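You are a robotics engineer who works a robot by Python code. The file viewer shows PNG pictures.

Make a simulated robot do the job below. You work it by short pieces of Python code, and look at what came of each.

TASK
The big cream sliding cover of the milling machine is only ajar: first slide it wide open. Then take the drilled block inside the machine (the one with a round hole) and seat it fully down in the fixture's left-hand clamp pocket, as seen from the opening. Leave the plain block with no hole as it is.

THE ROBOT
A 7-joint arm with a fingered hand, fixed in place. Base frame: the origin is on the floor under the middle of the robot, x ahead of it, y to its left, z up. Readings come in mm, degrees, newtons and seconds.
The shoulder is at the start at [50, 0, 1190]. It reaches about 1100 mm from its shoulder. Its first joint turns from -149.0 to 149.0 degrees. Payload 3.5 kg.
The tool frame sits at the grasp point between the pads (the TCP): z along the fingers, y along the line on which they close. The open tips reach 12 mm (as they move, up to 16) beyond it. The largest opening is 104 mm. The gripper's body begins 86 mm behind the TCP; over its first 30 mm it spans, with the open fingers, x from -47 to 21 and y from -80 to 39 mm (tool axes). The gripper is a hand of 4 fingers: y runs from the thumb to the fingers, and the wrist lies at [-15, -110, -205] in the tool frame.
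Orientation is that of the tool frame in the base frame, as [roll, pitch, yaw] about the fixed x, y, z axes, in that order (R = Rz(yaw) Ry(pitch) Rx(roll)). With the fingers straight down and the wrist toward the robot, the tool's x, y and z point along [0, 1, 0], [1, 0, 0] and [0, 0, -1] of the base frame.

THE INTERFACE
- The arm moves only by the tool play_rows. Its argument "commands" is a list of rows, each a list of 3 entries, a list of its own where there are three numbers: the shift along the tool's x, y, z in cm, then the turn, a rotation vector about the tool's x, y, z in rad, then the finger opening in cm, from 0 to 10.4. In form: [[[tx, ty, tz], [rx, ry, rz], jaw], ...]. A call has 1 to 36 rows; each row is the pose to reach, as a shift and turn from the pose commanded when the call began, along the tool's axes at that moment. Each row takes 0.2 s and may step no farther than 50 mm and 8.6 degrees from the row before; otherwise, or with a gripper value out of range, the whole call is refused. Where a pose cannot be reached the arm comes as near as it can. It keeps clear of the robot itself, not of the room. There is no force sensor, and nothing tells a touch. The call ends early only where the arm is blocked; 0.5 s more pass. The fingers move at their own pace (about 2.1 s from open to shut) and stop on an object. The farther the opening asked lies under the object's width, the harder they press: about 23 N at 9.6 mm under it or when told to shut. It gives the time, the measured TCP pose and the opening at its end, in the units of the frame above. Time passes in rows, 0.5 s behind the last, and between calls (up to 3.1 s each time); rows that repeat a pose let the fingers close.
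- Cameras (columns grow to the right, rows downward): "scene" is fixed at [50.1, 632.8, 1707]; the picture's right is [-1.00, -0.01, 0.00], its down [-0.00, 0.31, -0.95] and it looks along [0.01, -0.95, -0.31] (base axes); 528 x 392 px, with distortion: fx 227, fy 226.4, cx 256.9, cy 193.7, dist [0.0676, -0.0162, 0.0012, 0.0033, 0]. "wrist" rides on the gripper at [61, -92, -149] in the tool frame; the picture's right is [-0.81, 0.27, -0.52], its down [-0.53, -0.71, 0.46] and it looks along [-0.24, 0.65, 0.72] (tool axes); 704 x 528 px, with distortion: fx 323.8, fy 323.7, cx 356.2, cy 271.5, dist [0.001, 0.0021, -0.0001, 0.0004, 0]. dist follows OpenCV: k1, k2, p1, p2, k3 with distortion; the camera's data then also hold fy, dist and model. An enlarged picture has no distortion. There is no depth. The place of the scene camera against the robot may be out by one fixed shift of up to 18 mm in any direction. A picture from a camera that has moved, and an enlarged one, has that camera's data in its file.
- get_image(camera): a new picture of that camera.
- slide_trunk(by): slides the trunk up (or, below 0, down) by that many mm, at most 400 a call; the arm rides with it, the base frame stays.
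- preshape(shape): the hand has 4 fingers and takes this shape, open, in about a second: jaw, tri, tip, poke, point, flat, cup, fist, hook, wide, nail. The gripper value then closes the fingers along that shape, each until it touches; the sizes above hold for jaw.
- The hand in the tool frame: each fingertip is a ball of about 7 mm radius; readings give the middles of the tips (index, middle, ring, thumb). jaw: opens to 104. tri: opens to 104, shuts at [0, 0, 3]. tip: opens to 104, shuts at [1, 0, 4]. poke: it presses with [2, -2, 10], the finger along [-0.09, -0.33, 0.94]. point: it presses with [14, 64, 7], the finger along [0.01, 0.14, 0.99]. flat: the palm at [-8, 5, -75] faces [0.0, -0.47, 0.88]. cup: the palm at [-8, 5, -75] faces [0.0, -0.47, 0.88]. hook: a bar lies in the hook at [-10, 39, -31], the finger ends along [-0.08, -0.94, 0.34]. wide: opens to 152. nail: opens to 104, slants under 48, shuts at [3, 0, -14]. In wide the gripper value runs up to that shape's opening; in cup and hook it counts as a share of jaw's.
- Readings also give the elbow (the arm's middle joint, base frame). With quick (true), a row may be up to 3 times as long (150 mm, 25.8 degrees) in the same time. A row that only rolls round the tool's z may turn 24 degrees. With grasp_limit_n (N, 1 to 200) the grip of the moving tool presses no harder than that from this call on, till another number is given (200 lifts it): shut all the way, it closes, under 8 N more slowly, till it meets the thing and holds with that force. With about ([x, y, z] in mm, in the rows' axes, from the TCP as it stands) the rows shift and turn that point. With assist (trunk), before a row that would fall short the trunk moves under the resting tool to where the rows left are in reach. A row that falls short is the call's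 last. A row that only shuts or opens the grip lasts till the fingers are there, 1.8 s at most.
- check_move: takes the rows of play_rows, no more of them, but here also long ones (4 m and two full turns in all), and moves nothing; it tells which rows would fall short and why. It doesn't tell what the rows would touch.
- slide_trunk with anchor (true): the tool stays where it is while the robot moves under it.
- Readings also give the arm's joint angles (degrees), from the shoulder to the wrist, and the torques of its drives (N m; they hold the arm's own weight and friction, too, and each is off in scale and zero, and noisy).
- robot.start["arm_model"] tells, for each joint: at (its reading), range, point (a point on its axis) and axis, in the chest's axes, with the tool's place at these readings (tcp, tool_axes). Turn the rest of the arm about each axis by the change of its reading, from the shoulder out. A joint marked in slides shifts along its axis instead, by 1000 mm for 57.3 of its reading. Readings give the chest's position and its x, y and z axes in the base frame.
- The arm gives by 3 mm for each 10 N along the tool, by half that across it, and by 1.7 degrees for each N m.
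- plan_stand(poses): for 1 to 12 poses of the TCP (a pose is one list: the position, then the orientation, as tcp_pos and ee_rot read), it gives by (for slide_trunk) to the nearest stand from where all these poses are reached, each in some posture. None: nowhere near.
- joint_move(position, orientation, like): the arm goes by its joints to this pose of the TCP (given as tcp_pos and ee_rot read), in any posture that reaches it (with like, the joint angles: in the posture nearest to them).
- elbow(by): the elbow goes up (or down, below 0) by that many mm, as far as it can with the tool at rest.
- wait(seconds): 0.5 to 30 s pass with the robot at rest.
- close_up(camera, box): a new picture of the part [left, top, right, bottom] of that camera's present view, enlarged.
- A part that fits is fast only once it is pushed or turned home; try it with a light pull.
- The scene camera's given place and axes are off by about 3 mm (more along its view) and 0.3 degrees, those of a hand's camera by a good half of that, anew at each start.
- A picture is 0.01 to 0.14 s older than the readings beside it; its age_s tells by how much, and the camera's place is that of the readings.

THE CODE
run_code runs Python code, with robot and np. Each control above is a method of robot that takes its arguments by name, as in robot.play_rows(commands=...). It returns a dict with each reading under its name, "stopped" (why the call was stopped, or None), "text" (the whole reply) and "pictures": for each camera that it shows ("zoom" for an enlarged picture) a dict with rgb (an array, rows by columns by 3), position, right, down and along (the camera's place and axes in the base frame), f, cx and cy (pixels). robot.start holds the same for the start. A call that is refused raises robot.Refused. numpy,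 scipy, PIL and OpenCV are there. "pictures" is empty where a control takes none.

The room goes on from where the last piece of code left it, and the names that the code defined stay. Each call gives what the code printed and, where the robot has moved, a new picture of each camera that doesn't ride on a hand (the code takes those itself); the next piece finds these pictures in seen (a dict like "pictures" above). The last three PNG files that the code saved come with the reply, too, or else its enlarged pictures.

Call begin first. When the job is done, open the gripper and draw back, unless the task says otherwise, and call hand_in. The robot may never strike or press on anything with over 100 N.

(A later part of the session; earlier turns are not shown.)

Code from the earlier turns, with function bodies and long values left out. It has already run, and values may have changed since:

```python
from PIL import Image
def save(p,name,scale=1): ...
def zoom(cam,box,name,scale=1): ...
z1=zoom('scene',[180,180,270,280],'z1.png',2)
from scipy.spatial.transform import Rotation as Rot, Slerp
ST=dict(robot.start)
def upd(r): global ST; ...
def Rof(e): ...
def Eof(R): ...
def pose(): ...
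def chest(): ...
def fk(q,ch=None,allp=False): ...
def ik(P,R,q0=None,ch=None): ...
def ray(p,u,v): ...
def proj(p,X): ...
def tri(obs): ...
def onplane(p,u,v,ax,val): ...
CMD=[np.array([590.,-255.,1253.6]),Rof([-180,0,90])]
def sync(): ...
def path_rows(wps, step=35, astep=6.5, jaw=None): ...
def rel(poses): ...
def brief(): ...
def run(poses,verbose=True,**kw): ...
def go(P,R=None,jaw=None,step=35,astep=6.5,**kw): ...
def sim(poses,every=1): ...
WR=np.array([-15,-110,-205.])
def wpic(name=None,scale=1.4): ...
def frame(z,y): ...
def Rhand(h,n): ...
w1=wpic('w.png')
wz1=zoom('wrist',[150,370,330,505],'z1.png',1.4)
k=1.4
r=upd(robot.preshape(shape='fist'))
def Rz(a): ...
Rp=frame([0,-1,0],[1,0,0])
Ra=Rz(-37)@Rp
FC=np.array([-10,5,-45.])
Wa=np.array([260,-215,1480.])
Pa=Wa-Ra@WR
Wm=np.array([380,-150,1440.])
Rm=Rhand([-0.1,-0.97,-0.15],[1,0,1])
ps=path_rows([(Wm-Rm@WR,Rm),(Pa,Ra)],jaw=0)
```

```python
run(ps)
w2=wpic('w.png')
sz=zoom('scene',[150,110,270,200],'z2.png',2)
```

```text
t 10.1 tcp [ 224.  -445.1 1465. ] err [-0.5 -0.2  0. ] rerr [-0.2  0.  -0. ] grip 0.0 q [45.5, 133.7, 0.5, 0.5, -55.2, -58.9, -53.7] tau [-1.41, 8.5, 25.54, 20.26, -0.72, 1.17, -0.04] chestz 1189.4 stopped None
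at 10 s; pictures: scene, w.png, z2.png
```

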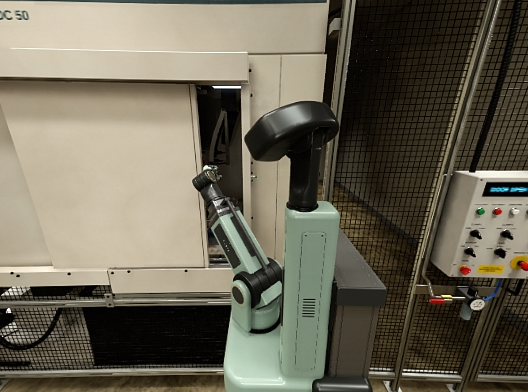

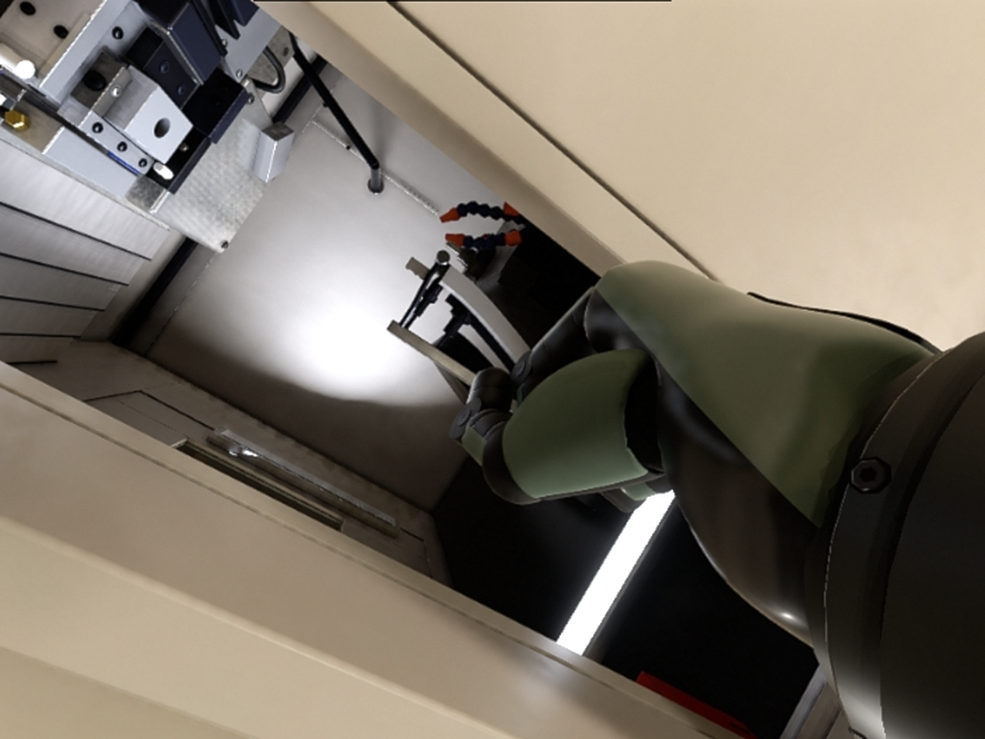

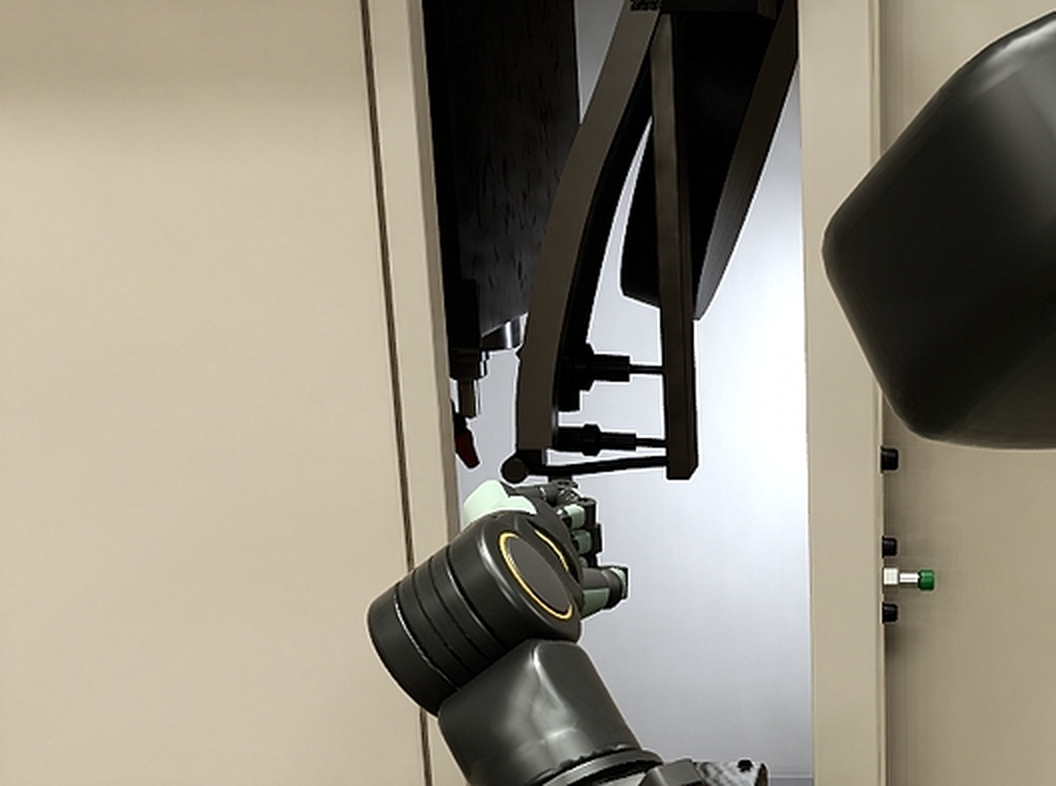

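```python
k=1.4
print('changer',tri([(w2,443/k,258/k),(sz,513/2,468/2)]), tri([(w2,392/k,326/k),(sz,680/2,477/2)]))
print('hole',tri([(w2,163/k,127/k),(z1,494/2,246/2)]))
print('door face',[onplane(w2,u/k,v/k,0,333) for u,v in [(310,3),(540,195),(258,3),(520,215)]])
print('groove',[onplane(w2,u/k,v/k,1,-462) for u,v in [(388,2),(715,278),(310,3),(540,195)]])
wzf=zoom('wrist',[0,0,240,180],'z1.png',1.4)
```

```text
changer (array([  416.3, -1018.4,  1405.4]), array([1.9, 1.9])) (array([  278.9, -1034.1,  1396.2]), array([2.2, 2.2]))
hole (array([ 302.3, -763.7, 1134.8]), array([3.9, 3.9]))
door face [array([ 333. , -453.7, 1315.2]), array([ 333. , -457.3, 1421.9]), array([ 333. , -481.7, 1287.6]), array([ 333. , -486.9, 1422.2])]
groove [array([ 357.4, -462. , 1332.1]), array([ 358.3, -462. , 1516.3]), array([ 337.1, -462. , 1311.3]), array([ 335.3, -462. , 1422.4])]
at 10 s; pictures: z1.png
```

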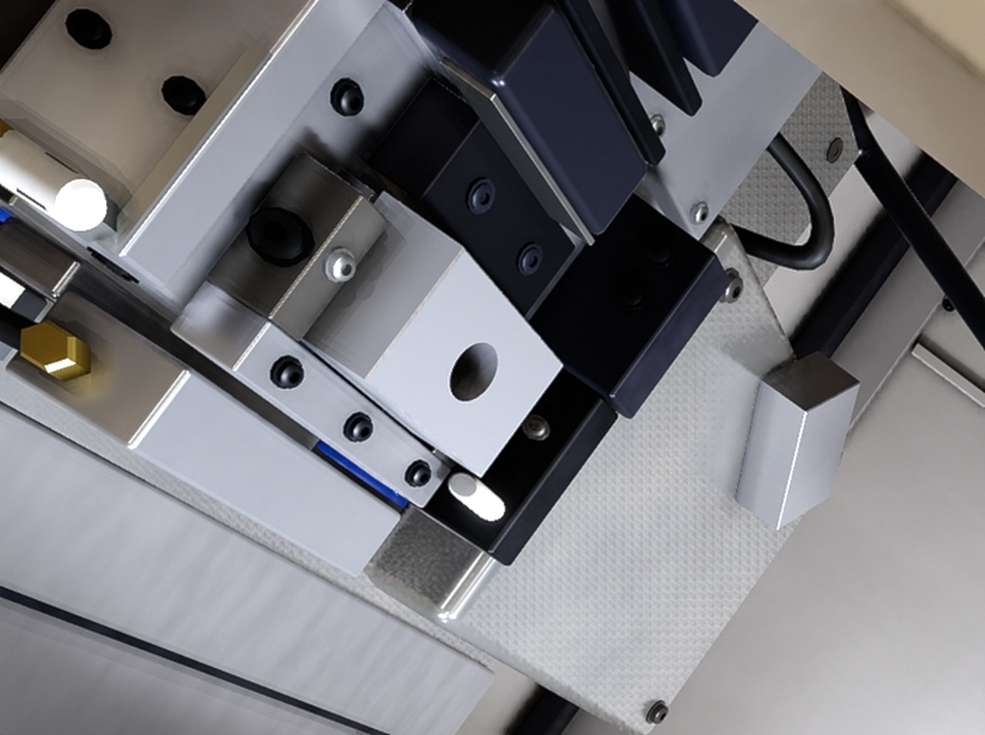

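```python
Pb=np.array([258,-472,1475.])-Ra@FC
Pc=np.array([270,-520,1465.])
ps=path_rows([(Pb,Ra),(Pc,Rp)],step=20,astep=5,jaw=0); sim(ps,2)
run(ps)
w3=wpic('w.png')
sz=zoom('scene',[150,120,270,210],'z2.png',2)
```

```text
0 [ 225.1 -459.9 1465. ] [ 47.3 132.9   0.7   0.7 -53.5 -57.4 -53.9] True wrist [ 260.6 -230.  1480. ]
2 [ 226.3 -489.9 1465. ] [ 50.7 130.9   1.2   1.2 -51.4 -54.2 -53.8] True wrist [ 261.8 -260.  1480. ]
4 [ 232.3 -506.8 1465. ] [ 53.9 130.5   1.3   1.3 -43.3 -49.6 -58.6] True wrist [ 249.2 -274.8 1480. ]
6 [ 243.1 -510.6 1465. ] [ 58.1 131.5   1.1   1.1 -26.1 -44.6 -70.7] True wrist [ 222.4 -278.9 1480. ]
8 [ 253.8 -514.3 1465. ] [ 63.  131.9   1.    1.   -5.7 -42.  -85.7] True wrist [ 196.2 -289.  1480. ]
10 [ 264.6 -518.1 1465. ] [  68.2  131.5    1.1    1.1   15.7  -42.6 -101.7] True wrist [ 171.5 -304.9 1480. ]
11 [ 270. -520. 1465.] [  70.7  131.     1.2    1.2   25.9  -44.  -109.2] True wrist [ 160. -315. 1480.]
t 13.1 tcp [ 271.8 -520.6 1463.7] err [ 1.8 -0.6 -1.3] rerr [-0.1 -0.2 -0.1] grip 0.0 q [70.4, 130.8, 1.2, 1.2, 25.5, -43.5, -109.0] tau [-1.17, 9.84, 23.65, 18.61, 0.19, 1.36, -0.13] chestz 1189.1 stopped None
at 13 s; pictures: scene, w.png, z2.png
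```

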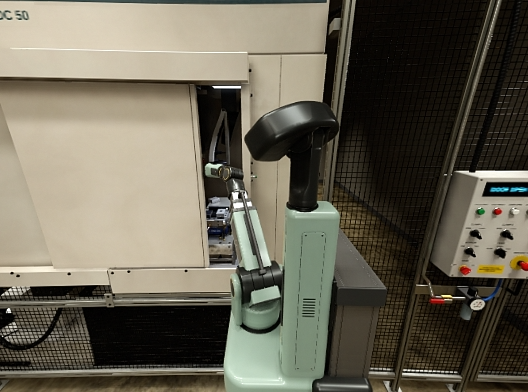

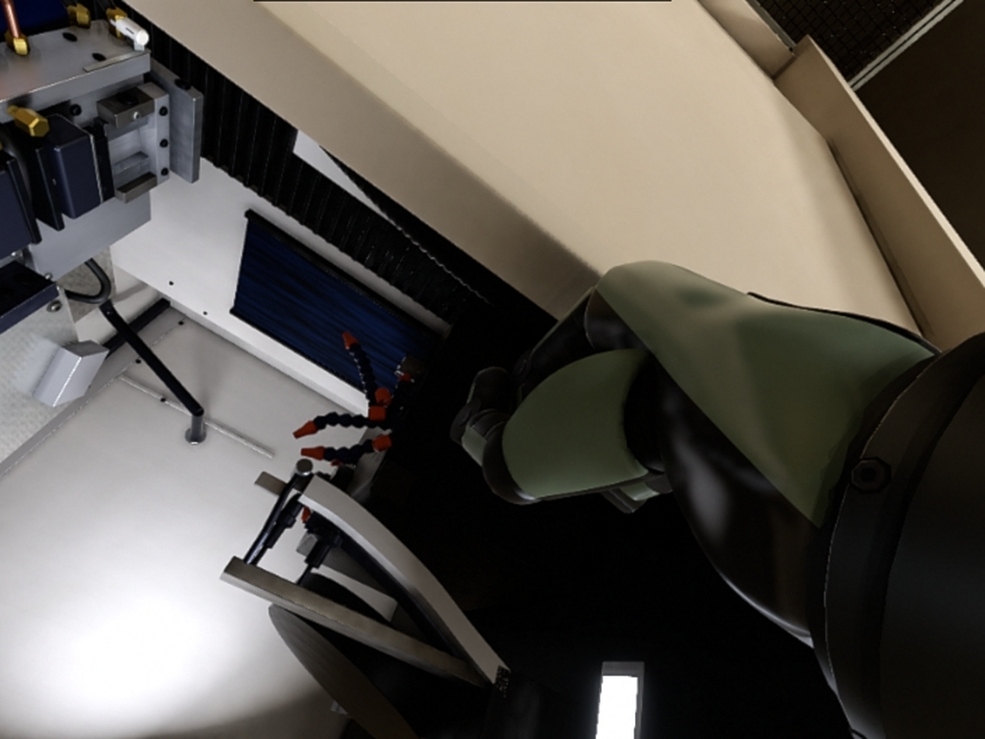

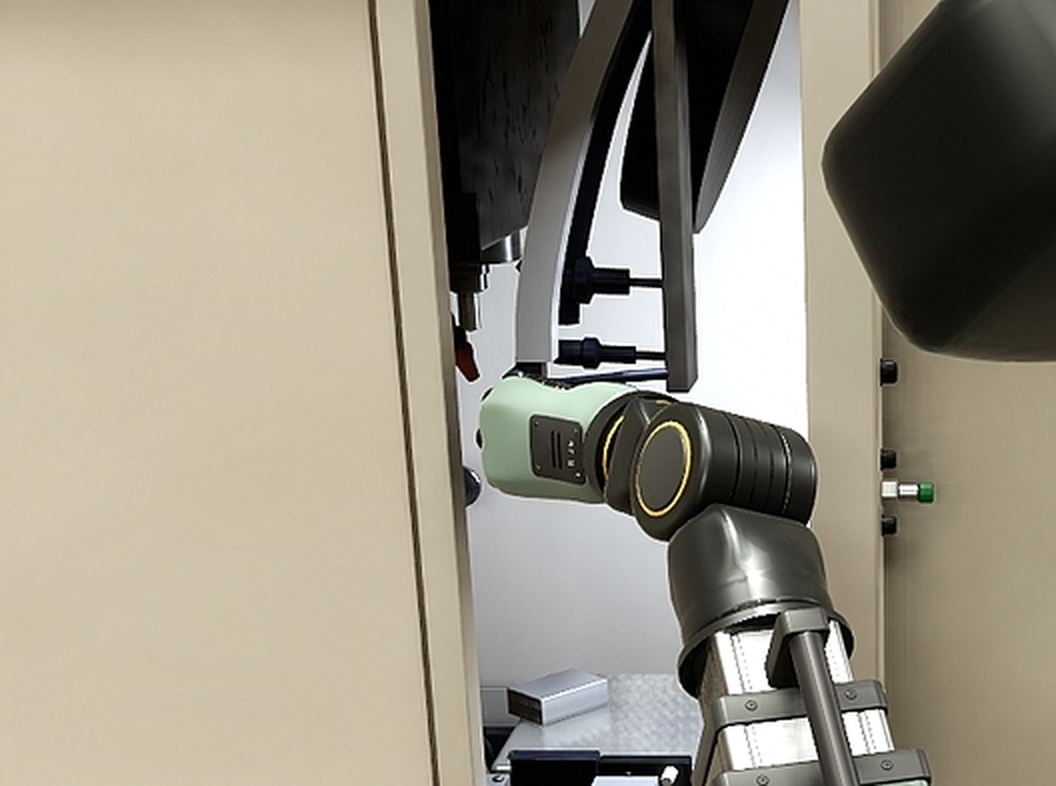

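```python
go([272,-532,1465],Rp,jaw=0,step=10)
go([305,-532,1465],Rp,jaw=0,step=4)
go([345,-532,1465],Rp,jaw=0,step=6)
w3=wpic('w.png')
sz=zoom('scene',[150,120,270,210],'z2.png',2)
```

```text
t 14.0 tcp [ 272.4 -533.4 1465.1] err [ 0.4 -1.4  0.1] rerr [-0.1 -0.1 -0.1] grip 0.0 q [70.7, 129.8, 1.5, 1.5, 26.5, -42.8, -110.0] tau [-0.6, 10.84, 22.97, 18.41, 0.38, 1.25, -0.14] chestz 1189.1 stopped None
t 16.3 tcp [ 301.2 -533.9 1464.8] err [-3.8 -1.9 -0.2] rerr [-0.6 -0.4  2.1] grip 0.0 q [67.4, 128.6, 1.7, 1.7, 25.6, -40.9, -110.0] tau [-12.01, 9.79, 28.86, 24.12, 2.55, 0.67, 0.05] chestz 1189.1 stopped None
t 18.2 tcp [ 340.1 -532.9 1465.3] err [-4.9 -0.9  0.3] rerr [-0.4 -0.3  2.2] grip 0.0 q [61.8, 127.4, 2.1, 2.1, 17.7, -38.2, -104.2] tau [-11.7, 9.97, 30.44, 25.63, 2.28, 1.31, 0.08] chestz 1189.2 stopped None
at 18 s; pictures: scene, w.png, z2.png
```

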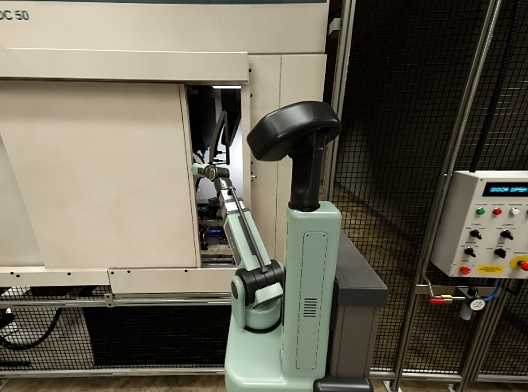

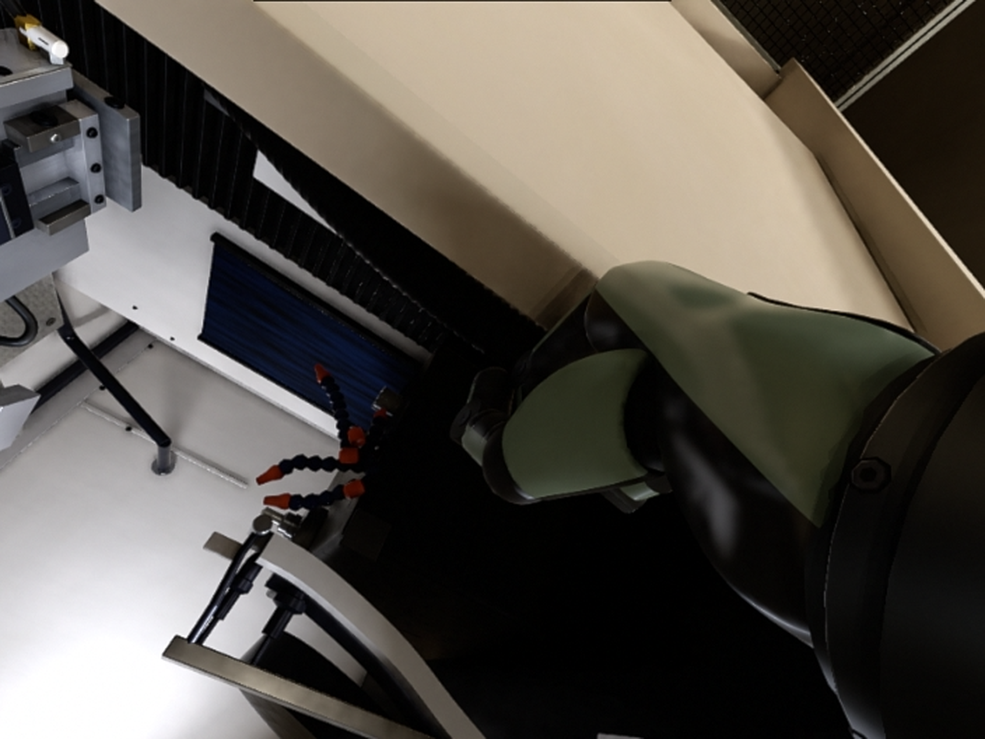

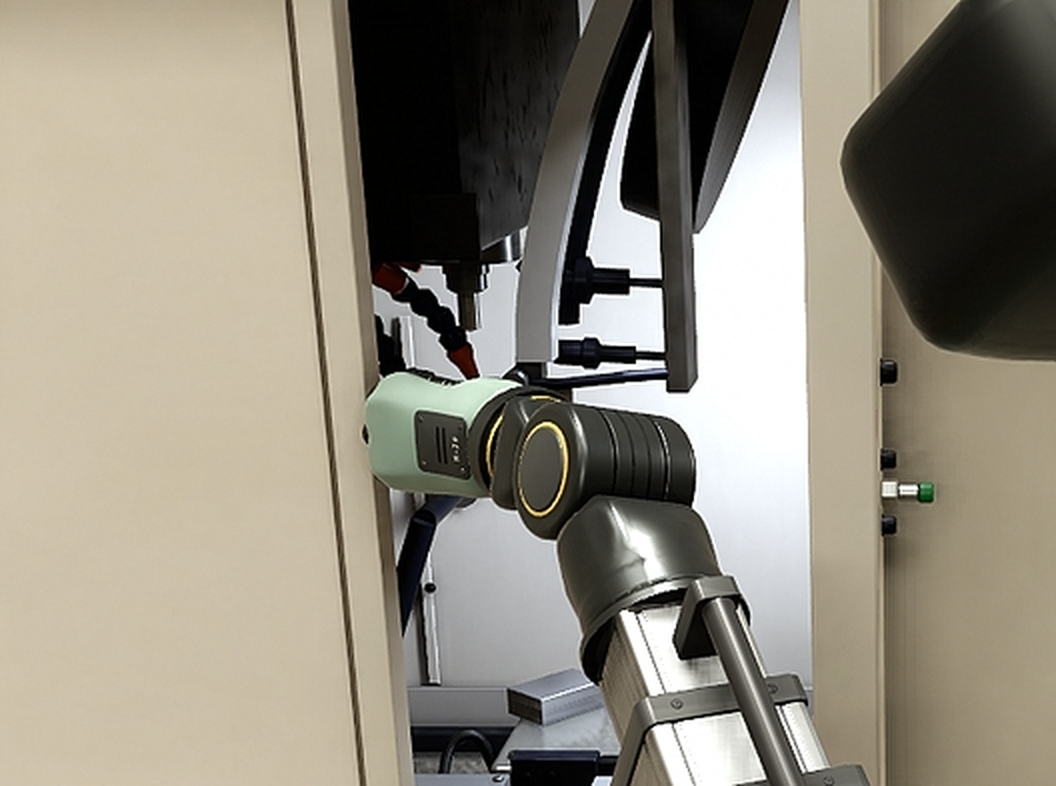

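```python
def push_to(xend,dx=7,lim=8.0):
    while CMD[0][0]<xend:
        x=CMD[0][0]+dx
        r=go([x,-532,1465],Rp,jaw=0,step=4,verbose=False)
        P,R=pose(); e=P-CMD[0]; re=np.degrees(Rot.from_matrix(R@CMD[1].T).as_rotvec())
        print(round(x),e,re,ST['joint torques'][:4])
        if r['stopped'] or e[0]<-lim or re[2]>3.8: print('resistance'); break
push_to(560)
w3=wpic('w.png')
```

```text
352 [-4.2 -1.7 -0.7] [-0.4 -0.3  2.2] [-11.47, 10.26, 29.04, 24.47]
359 [-4.5 -1.6  0.1] [-0.4 -0.5  2.1] [-10.76, 10.57, 29.88, 25.3]
366 [-4.9 -3.1 -0.8] [-0.4 -0.3  2.2] [-11.04, 10.1, 30.65, 25.84]
373 [-3.6 -0.6 -0.5] [-0.6 -0.3  2.1] [-11.21, 11.01, 29.82, 25.19]
380 [-4.7 -3.5 -0.4] [-0.4 -0.3  2.3] [-10.62, 10.13, 30.71, 25.88]
387 [-4.4 -2.   0. ] [-0.6 -0.4  2.2] [-11.23, 11.29, 29.94, 26.06]
394 [-4.3 -1.3 -0.3] [-0.6 -0.4  2.2] [-11.39, 10.63, 31.02, 26.03]
401 [-3.8 -2.2  0.6] [-0.5 -0.4  2.1] [-11.56, 10.56, 30.4, 25.74]
408 [-4.6 -1.3  0.9] [-0.4 -0.3  2.2] [-10.68, 9.51, 31.17, 27.09]
415 [-3.  -0.9 -0.4] [-0.4 -0.3  2.2] [-10.72, 10.22, 30.9, 26.88]
422 [-4.  -0.8 -0.5] [-0.5 -0.3  2.2] [-10.86, 10.41, 31.63, 27.84]
429 [-4.1 -0.8  0.2] [-0.6 -0.4  2.2] [-10.35, 10.99, 31.89, 27.42]
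436 [-4.  -1.7  0.2] [-0.6 -0.3  2.3] [-10.68, 10.88, 32.57, 28.33]
443 [-3.7 -1.2  0.5] [-0.5 -0.3  2.2] [-10.92, 10.11, 32.37, 27.37]
450 [-3.7 -1.7  0.3] [-0.4 -0.5  2.1] [-11.06, 10.27, 33.07, 28.74]
457 [-5.2  0.3  0.1] [-0.4 -0.4  2.2] [-10.46, 10.39, 31.55, 27.36]
464 [-3.5 -0.8  0.9] [-0.2 -0.3  2.1] [-11.0, 10.54, 30.56, 26.55]
471 [-3.6 -1.   0.1] [-0.4 -0.4  2. ] [-11.82, 11.02, 30.8, 26.44]
478 [-4.3 -0.9 -0.8] [-0.7 -0.3  2.2] [-10.65, 11.5, 32.3, 28.3]
485 [-4.6 -1.2 -0.8] [-0.6 -0.3  2.2] [-10.92, 11.58, 31.99, 28.1]
492 [-3.7 -0.6  0. ] [-0.5 -0.4  2. ] [-11.75, 11.08, 31.64, 27.52]
499 [-4.2 -0.4  0.1] [-0.4 -0.4  2.1] [-10.71, 11.31, 31.46, 27.24]
506 [-3.4 -2.4 -0.4] [-0.4 -0.4  2.1] [-10.86, 11.4, 31.33, 27.66]
513 [-4.7 -1.7 -0.3] [-0.4 -0.4  2.1] [-10.68, 11.06, 32.16, 28.24]
520 [-3.4 -1.9 -0.8] [-0.6 -0.4  2.2] [-10.7, 11.55, 32.26, 28.5]
527 [-3.5 -2.  -0.5] [-0.6 -0.4  2.2] [-10.85, 11.88, 31.98, 28.19]
534 [-3.9 -1.9  0.3] [-0.6 -0.4  2.2] [-10.58, 12.47, 32.66, 28.63]
541 [-4.2 -0.6 -0.6] [-0.4 -0.4  2.1] [-10.52, 11.76, 32.45, 29.07]
548 [-5.  -1.5  0.2] [-0.4 -0.4  2.1] [-11.15, 11.37, 33.02, 29.12]
555 [-4.1 -0.7  1.3] [-0.6 -0.3  2.2] [-10.73, 12.63, 32.76, 28.58]
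562 [-4.7 -1.   0.9] [-0.5 -0.4  2.2] [-10.49, 12.33, 32.64, 28.39]
at 44 s; pictures: scene, w.png
```

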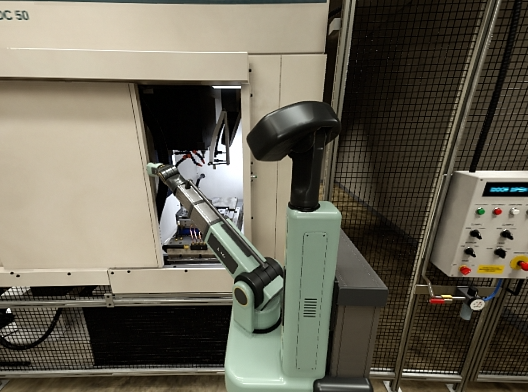

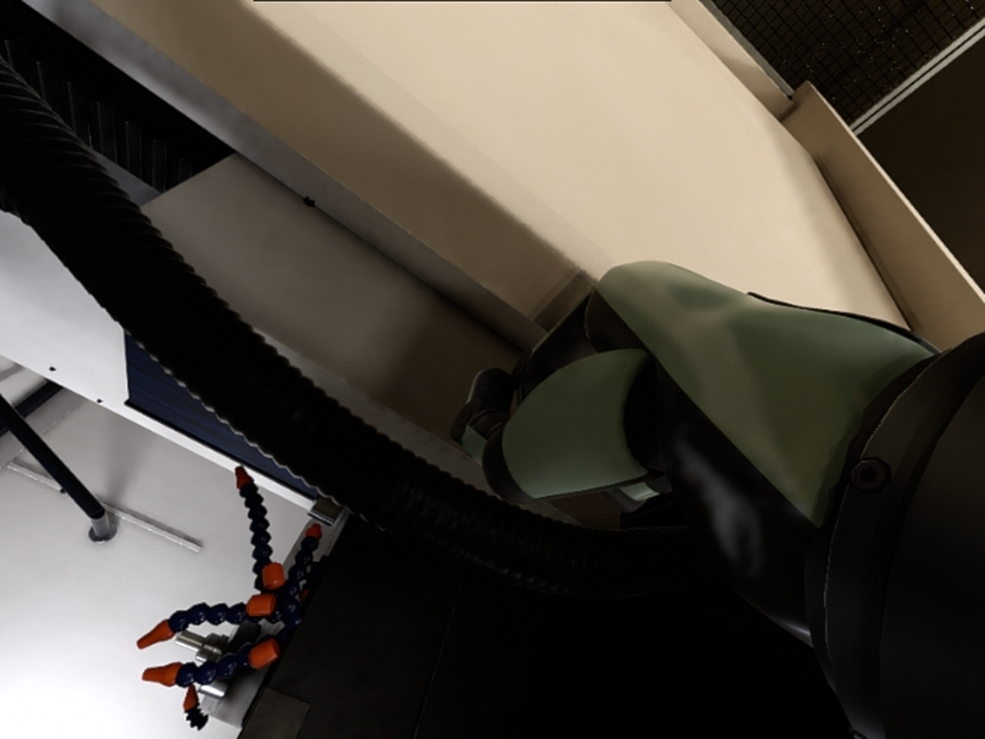

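```python
push_to(600)
w4=wpic('w.png')
Image.fromarray(np.clip(255*(w4['rgb']/255.)**0.5,0,255).astype(np.uint8)).resize((985,739),Image.LANCZOS).save('w.png')
sz=zoom('scene',[100,80,220,280],'z2.png',2)
```

```text
569 [-3.7 -1.1  0.6] [-0.5 -0.4  2.2] [-10.53, 12.93, 32.46, 28.67]
576 [-5.5 -1.1  0.9] [-0.2 -0.5  2.1] [-10.6, 11.86, 31.11, 27.9]
583 [-5.8 -0.7 -0.3] [-0.2 -0.6  2.2] [-10.86, 11.64, 30.99, 27.64]
590 [-4.7 -1.5  0. ] [-0.4 -0.4  2.1] [-10.22, 12.44, 32.17, 28.86]
597 [-6.  -0.9  1.3] [-0.4 -0.4  2.1] [-10.17, 13.18, 32.16, 28.92]
604 [-5.3 -0.9 -1. ] [-0.2 -0.6  2.2] [-10.71, 11.94, 31.76, 28.42]
at 49 s; pictures: scene, w.png, z2.png
```

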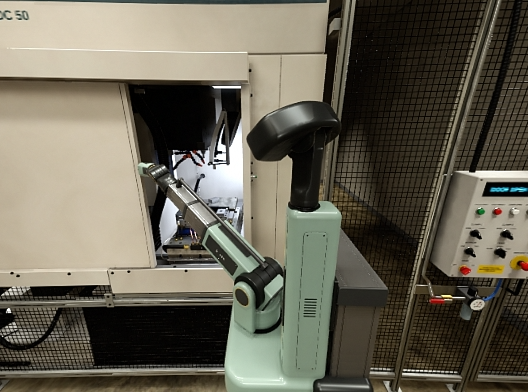

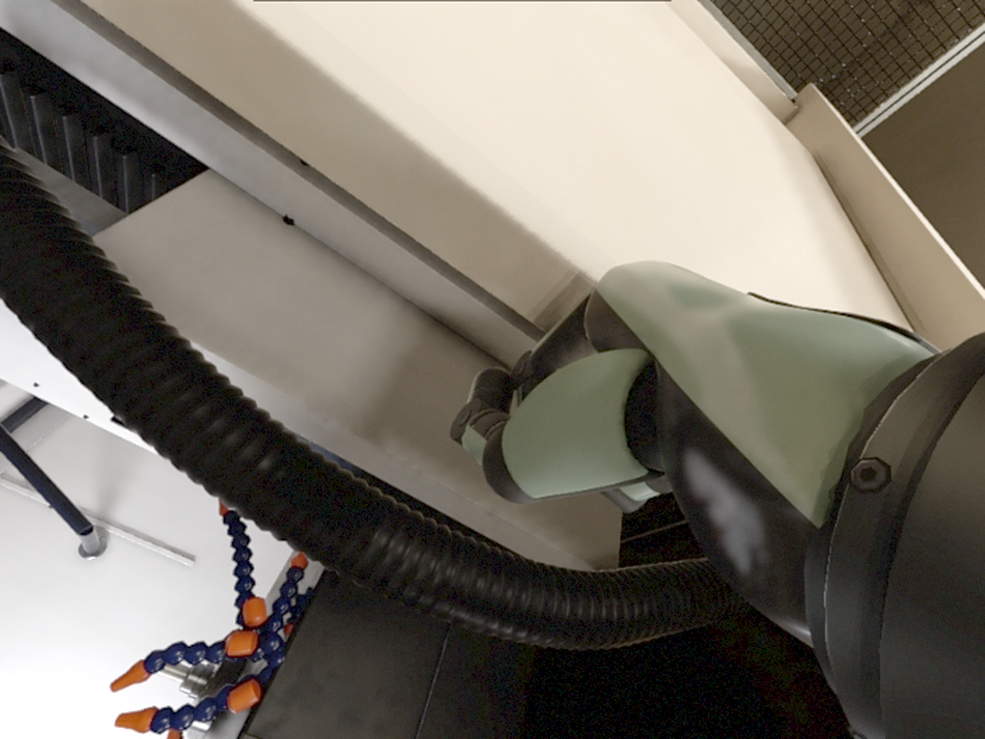

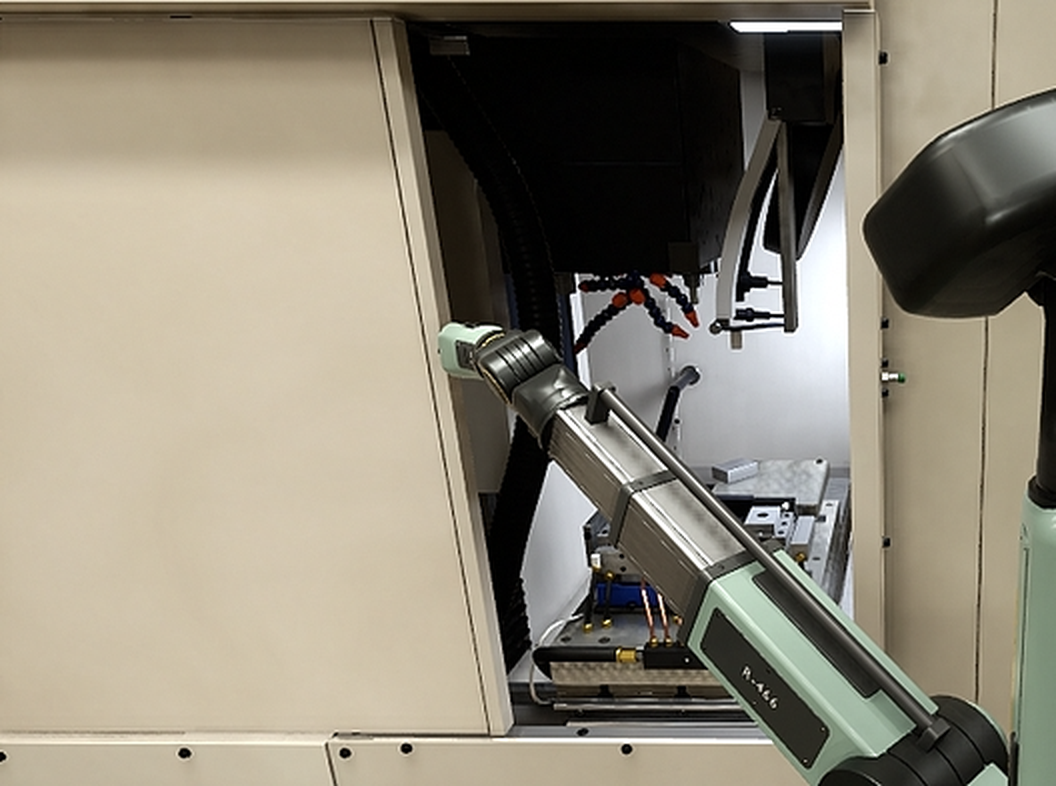

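```python
k=1.4
print('bolt',tri([(w3,309/k,201/k),(w4,289/k,220/k)]))
print('corner',tri([(w3,237/k,152/k),(w4,209/k,168/k)]))
# hose: vertical-ish; intersect rays with plane z=1465 area
def azi(p,u,v):
    o,d=ray(p,u/k,v/k); return o,d
for p,pts in ((w3,[(400,440),(300,385),(200,285),(500,500),(600,530)]),(w4,[(400,500),(300,440),(200,350),(500,545),(600,570)])):
    for u,v in pts:
        print((u,v),[onplane(p,u/k,v/k,1,y) for y in (-560,-620,-680)])
print([onplane(sz,u/2,v/2,1,y) for u,v in [(512,300),(558,300)] for y in (-560,-620,-680)])
print('jamb edge', [onplane(w4,u/k,v/k,0,x) for u,v in [(400,250),(400,232)] for x in (760,800,850)])
```

```text
bolt (array([ 875.3, -744.9, 1257.9]), array([0.2, 0.2]))
corner (array([ 857.5, -729.6, 1185.5]), array([0.8, 0.8]))
(400, 440) [array([ 565.4, -560. , 1430.9]), array([ 601.3, -620. , 1441.1]), array([ 637.2, -680. , 1451.4])]
(300, 385) [array([ 564.5, -560. , 1383.9]), array([ 600. , -620. , 1377.9]), array([ 635.5, -680. , 1371.9])]
(200, 285) [array([ 581.5, -560. , 1330. ]), array([ 622.9, -620. , 1305.4]), array([ 664.3, -680. , 1280.8])]
(500, 500) [array([ 564.3, -560. , 1485.5]), array([ 599.8, -620. , 1514.6]), array([ 635.2, -680. , 1543.6])]
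(600, 530) [array([ 578.3, -560. , 1545.8]), array([ 618.6, -620. , 1595.7]), array([ 658.9, -680. , 1645.5])]
(400, 500) [array([ 581.6, -560. , 1442.1]), array([ 609.2, -620. , 1455.8]), array([ 636.7, -680. , 1469.5])]
(300, 440) [array([ 584.1, -560. , 1396.3]), array([ 612.4, -620. , 1394.3]), array([ 640.8, -680. , 1392.2])]
(200, 350) [array([ 596.9, -560. , 1347.7]), array([ 629.6, -620. , 1328.9]), array([ 662.4, -680. , 1310.1])]
(500, 545) [array([ 585. , -560. , 1491.6]), array([ 613.7, -620. , 1522.3]), array([ 642.4, -680. , 1552.9])]
(600, 570) [array([ 598.2, -560. , 1548.3]), array([ 631.4, -620. , 1598.5]), array([ 664.6, -680. , 1648.6])]
[array([ 579.8, -560. , 1525.6]), array([ 606.4, -620. , 1516.5]), array([ 633.1, -680. , 1507.3]), array([ 518.6, -560. , 1525.6]), array([ 542.2, -620. , 1516.5]), array([ 565.7, -680. , 1507.4])]
jamb edge [array([ 760. , -598.9, 1378.2]), array([ 800. , -631.9, 1374.4]), array([ 850. , -673.2, 1369.8]), array([ 760. , -586. , 1372.6]), array([ 800., -617., 1368.]), array([ 850. , -655.8, 1362.2])]
at 49 s; pictures: none, as the robot has not moved
```

```python
def gam(p,name,g=0.5,scale=1.4):
    im=Image.fromarray(np.clip(255*(p['rgb']/255.)**g,0,255).astype(np.uint8)); im.resize((int(im.width*scale),int(im.height*scale)),Image.LANCZOS).save(name)
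push_to(620)
w5=wpic(); gam(w5,'w.png')
```

```text
611 [-4.   0.  -0.9] [-0.5 -0.3  2.2] [-10.06, 13.83, 33.03, 29.04]
618 [-5.7 -0.5  0.5] [-0.4 -0.4  2.3] [-10.56, 13.75, 32.86, 29.4]
625 [-4.5 -0.7 -0.6] [-0.4 -0.4  2.3] [-10.83, 13.44, 33.46, 30.07]
at 52 s; pictures: scene, w.png
```

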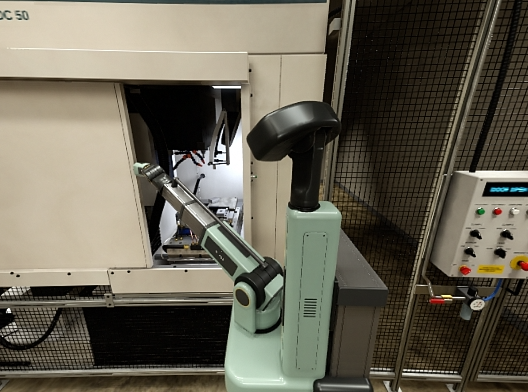

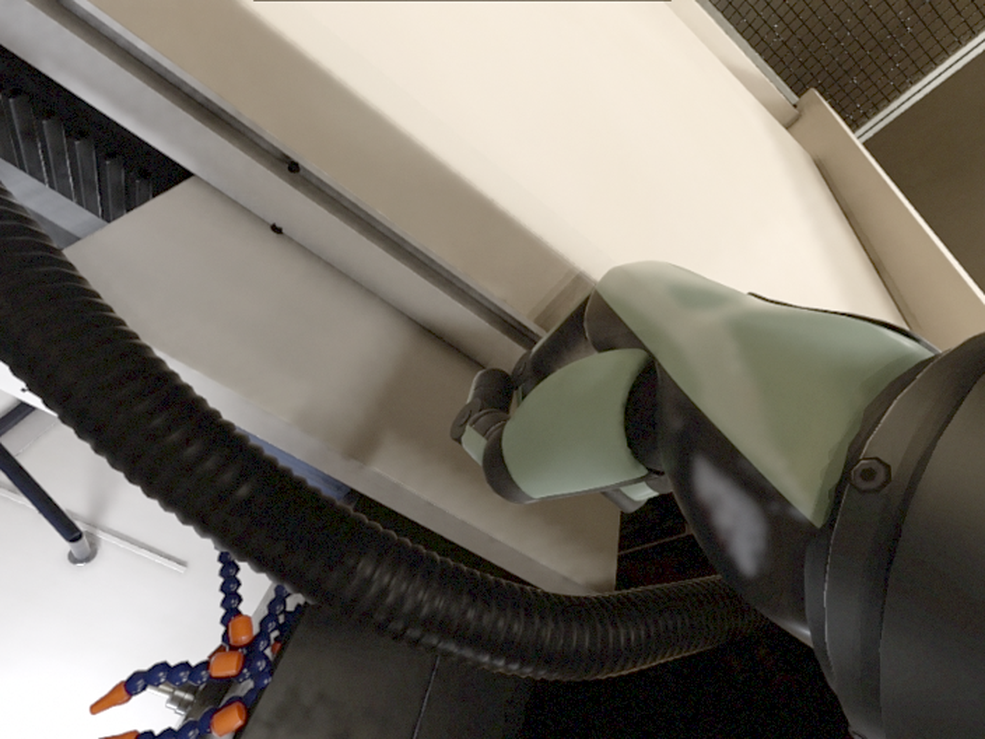

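```python
push_to(735,dx=6,lim=8.5)
w6=wpic(); gam(w6,'w.png')
```

```text
631 [-4.9 -1.7 -0.1] [-0.3 -0.5  2.4] [-10.96, 12.62, 31.93, 28.89]
637 [-5.8 -0.8  0.5] [-0.6 -0.2  2.2] [-11.18, 13.99, 33.19, 29.71]
643 [-4.7 -1.  -0.3] [-0.3 -0.5  2.2] [-10.2, 13.68, 32.17, 29.05]
649 [-6.4 -1.6 -0.2] [-0.6 -0.4  2.2] [-10.31, 14.02, 33.12, 29.66]
655 [-6.8  0.   0.8] [-0.6 -0.4  2.2] [-10.31, 13.81, 32.45, 29.27]
661 [-6.3 -0.7 -0.8] [-0.2 -0.6  2.3] [-10.74, 13.99, 33.63, 30.71]
667 [-4.7 -1.5  0.6] [-0.6 -0.4  2.3] [-10.61, 14.95, 31.65, 29.38]
673 [-5.  -1.8 -0.3] [-0.3 -0.4  2.3] [-10.51, 14.09, 31.66, 28.7]
679 [-6.2 -0.4  0.8] [-0.5 -0.4  2.3] [-10.15, 15.58, 32.53, 29.83]
685 [-5.2 -1.3  0.2] [-0.4 -0.5  2.1] [-9.98, 14.51, 32.42, 28.95]
691 [-6.7 -0.7  0. ] [-0.3 -0.4  2.3] [-9.99, 14.47, 32.54, 29.7]
697 [-6.3  0.3  1. ] [-0.5 -0.5  2.3] [-10.19, 15.33, 33.01, 30.28]
703 [-6.8 -0.4  0.8] [-0.6 -0.3  2.2] [-10.31, 15.47, 33.58, 30.36]
709 [-5.7  0.5  0.7] [-0.4 -0.5  2.4] [-10.16, 15.32, 32.4, 29.71]
715 [-5.  -0.7  0.9] [-0.6 -0.3  2.3] [-9.81, 15.98, 32.5, 29.48]
721 [-6.5 -0.7  0.5] [-0.3 -0.5  2.3] [-10.1, 14.64, 31.89, 28.84]
727 [-5.1 -1.5  0.6] [-0.6 -0.4  2.4] [-9.62, 16.23, 32.78, 29.66]
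733 [-5.8 -0.8  0.6] [-0.6 -0.3  2.2] [-9.95, 15.22, 32.74, 30.43]
739 [-4.1  0.  -0.6] [-0.5 -0.4  2.2] [-10.16, 15.79, 32.42, 29.91]
at 69 s; pictures: scene, w.png
```

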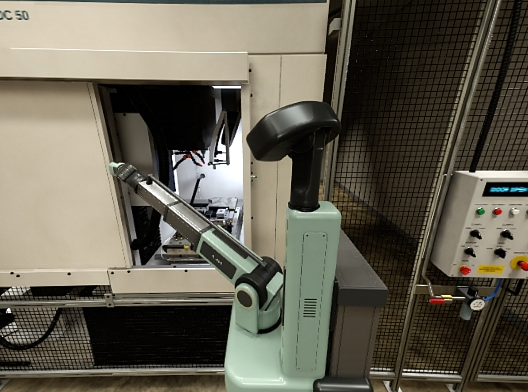

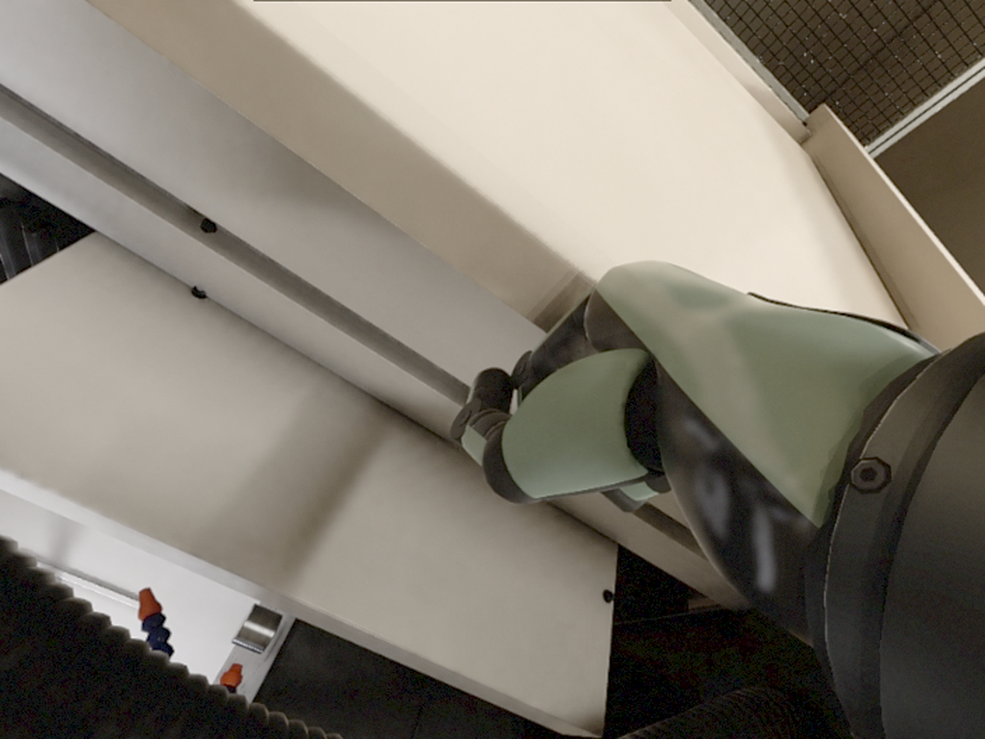

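```python
print('bolt',tri([(w5,294/k,167/k),(w6,209/k,226/k)]),tri([(w5,277/k,229/k),(w6,199/k,292/k)]))
def push2(xend,dx=4):
    while CMD[0][0]<xend:
        x=CMD[0][0]+dx
        r=go([x,-532,1465],Rp,jaw=0,step=2.1,verbose=False)
        P,R=pose(); e=P-CMD[0]; re=np.degrees(Rot.from_matrix(R@CMD[1].T).as_rotvec())
        print(round(x),e,re,ST['joint torques'][:4])
        if r['stopped'] or e[0]<-9 or re[2]>3.2 or ST['joint torques'][0]<-14.5: print('resistance'); break
push2(810)
w7=wpic(); gam(w7,'w.png',0.8)
```

```text
bolt (array([ 886.2, -677.5, 1254.8]), array([1., 1.])) (array([ 882.4, -752.2, 1256. ]), array([1.3, 1.3]))
743 [-4.5 -0.3  1.2] [-0.5 -0.4  2.2] [-10.17, 17.06, 32.84, 29.78]
747 [-5.9 -1.4  0.5] [-0.4 -0.5  2.3] [-10.23, 15.43, 33.09, 30.33]
751 [-6.5 -0.2  0.8] [-0.6 -0.6  2.4] [-10.53, 15.7, 32.59, 29.9]
755 [-5.8  0.7  1.7] [-0.6 -0.3  2.2] [-10.38, 15.96, 33.52, 30.53]
759 [-6.4  0.   1.2] [-0.6 -0.4  2.4] [-9.92, 17.26, 33.47, 30.85]
763 [-6.3  0.4  0.1] [-0.5 -0.5  2.4] [-9.85, 15.43, 32.96, 30.36]
767 [-5.3 -2.2 -0.1] [-0.4 -0.4  2.3] [-9.54, 16.29, 32.39, 29.59]
771 [-5.9 -1.   0.3] [-0.3 -0.5  2.3] [-9.67, 15.2, 31.91, 29.32]
775 [-4.6 -1.8  0.9] [-0.3 -0.5  2.3] [-8.66, 16.17, 32.52, 30.05]
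779 [-6.6 -0.6  0.6] [-0.3 -0.5  2.3] [-9.04, 15.41, 32.53, 30.46]
783 [-5.6 -1.5 -0.3] [-0.4 -0.4  2.4] [-9.01, 16.95, 32.85, 30.33]
787 [-6.9 -0.1  0.7] [-0.2 -0.5  2.4] [-9.89, 16.23, 32.61, 30.12]
791 [-6.2 -1.   1.2] [-0.3 -0.4  2.3] [-9.89, 15.71, 31.81, 29.7]
795 [-5.5 -1.1  1.3] [-0.3 -0.5  2.3] [-10.14, 16.34, 32.0, 29.71]
799 [-6.  -0.5  1. ] [-0.3 -0.4  2.3] [-9.99, 16.57, 32.36, 29.83]
803 [-5.9  0.4  1. ] [-0.4 -0.6  2.3] [-9.82, 16.7, 32.21, 29.94]
807 [-5.7 -0.5  0. ] [-0.3 -0.5  2.5] [-9.76, 16.95, 31.76, 29.47]
811 [-5.3 -0.7  1.5] [-0.5 -0.5  2.5] [-8.54, 17.32, 33.14, 30.62]
at 85 s; pictures: scene, w.png
```

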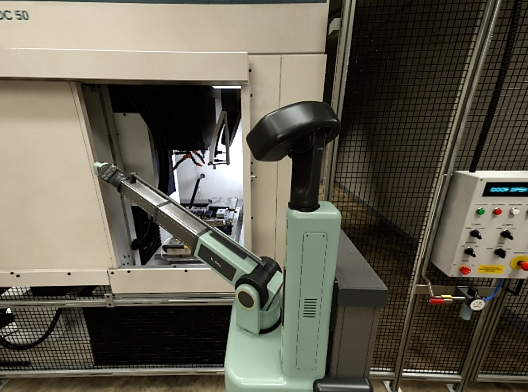

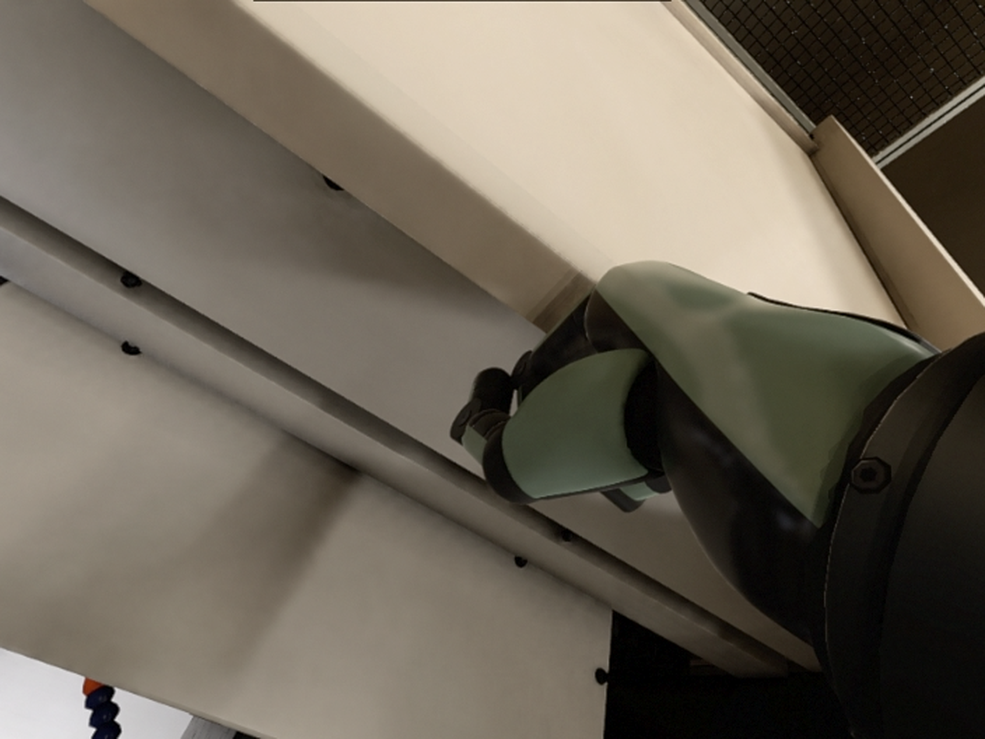

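```python
push2(850,dx=3.2)
w8=wpic(); gam(w8,'w.png',0.8)
sz=zoom('scene',[60,130,180,290],'z2.png',2)
```

```text
814 [-6.8  0.2  0.7] [-0.6 -0.4  2.5] [-8.7, 17.4, 34.45, 32.3]
817 [-8.  -1.2  0.8] [-0.8 -0.5  2.6] [-9.16, 17.46, 36.68, 34.41]
821 [-10.4  -0.9   1.5] [-0.8 -0.5  3.3] [-13.2, 16.79, 42.25, 39.26]
resistance
at 87 s; pictures: scene, w.png, z2.png
```

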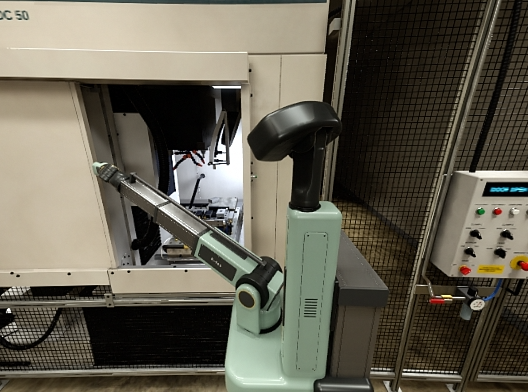

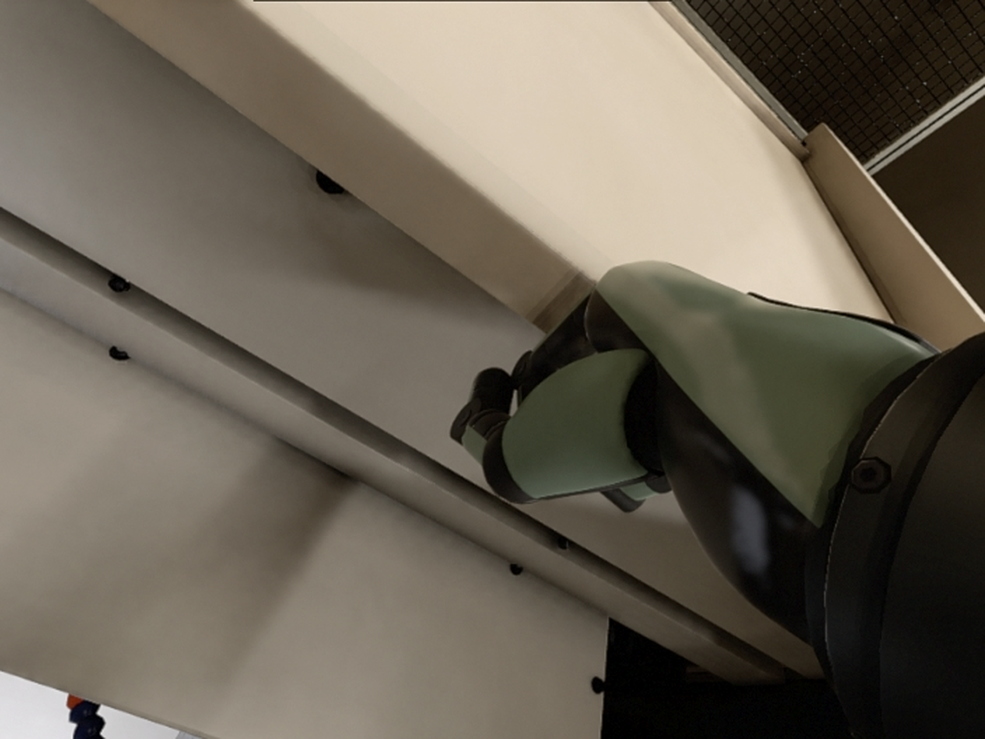

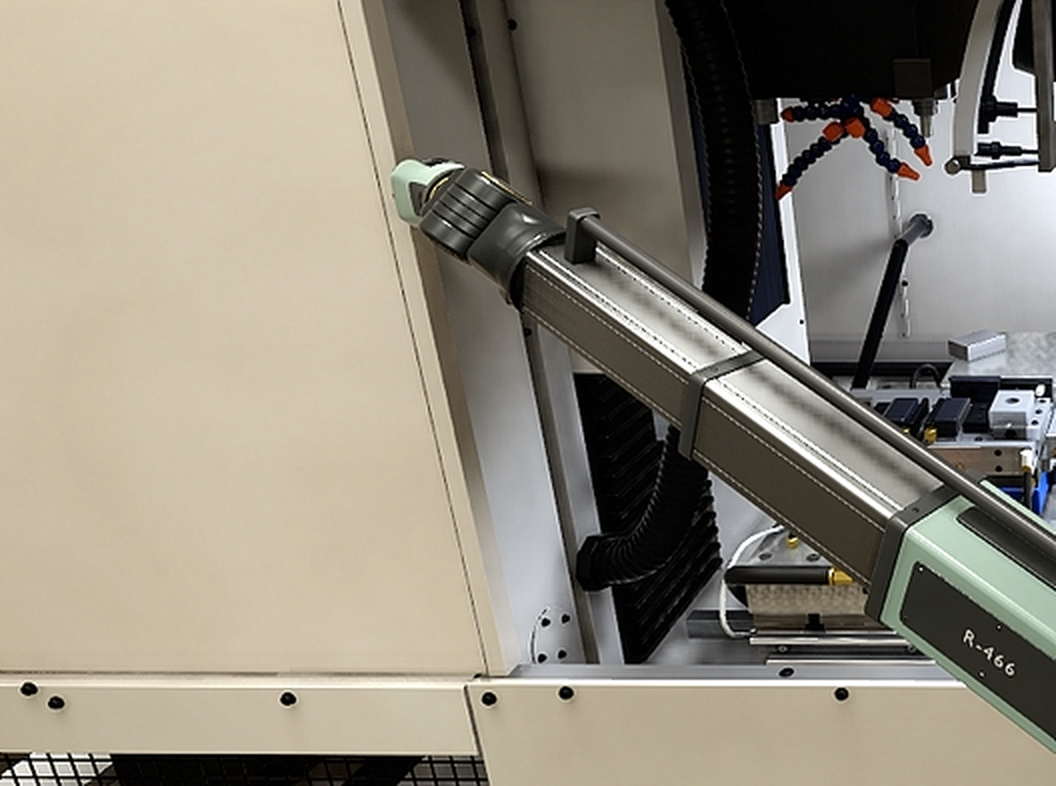

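```python
go([790,-532,1465],Rp,jaw=0,step=8)
go([740,-400,1465],Rp,jaw=0,step=25)
w9=wpic(); gam(w9,'w.png',0.8)
sz=zoom('scene',[160,185,250,252],'z2.png',2)
```

```text
t 88.8 tcp [ 792.2 -532.7 1464.3] err [ 2.2 -0.7 -0.7] rerr [-0.  -0.  -0.2] grip 0.0 q [27.4, 112.2, 10.6, 10.6, -51.9, -33.4, -43.2] tau [-1.6, 21.69, 12.96, 11.5, -0.39, 1.01, -0.14] chestz 1189.7 stopped None
t 90.6 tcp [ 741.1 -401.2 1465. ] err [ 1.1 -1.2  0. ] rerr [-0.  -0.  -0.1] grip 0.0 q [18.6, 115.3, 8.0, 8.0, -58.1, -41.8, -40.0] tau [-1.0, 17.43, 15.01, 13.16, -0.6, 0.99, -0.16] chestz 1189.7 stopped None
at 91 s; pictures: scene, w.png, z2.png
```

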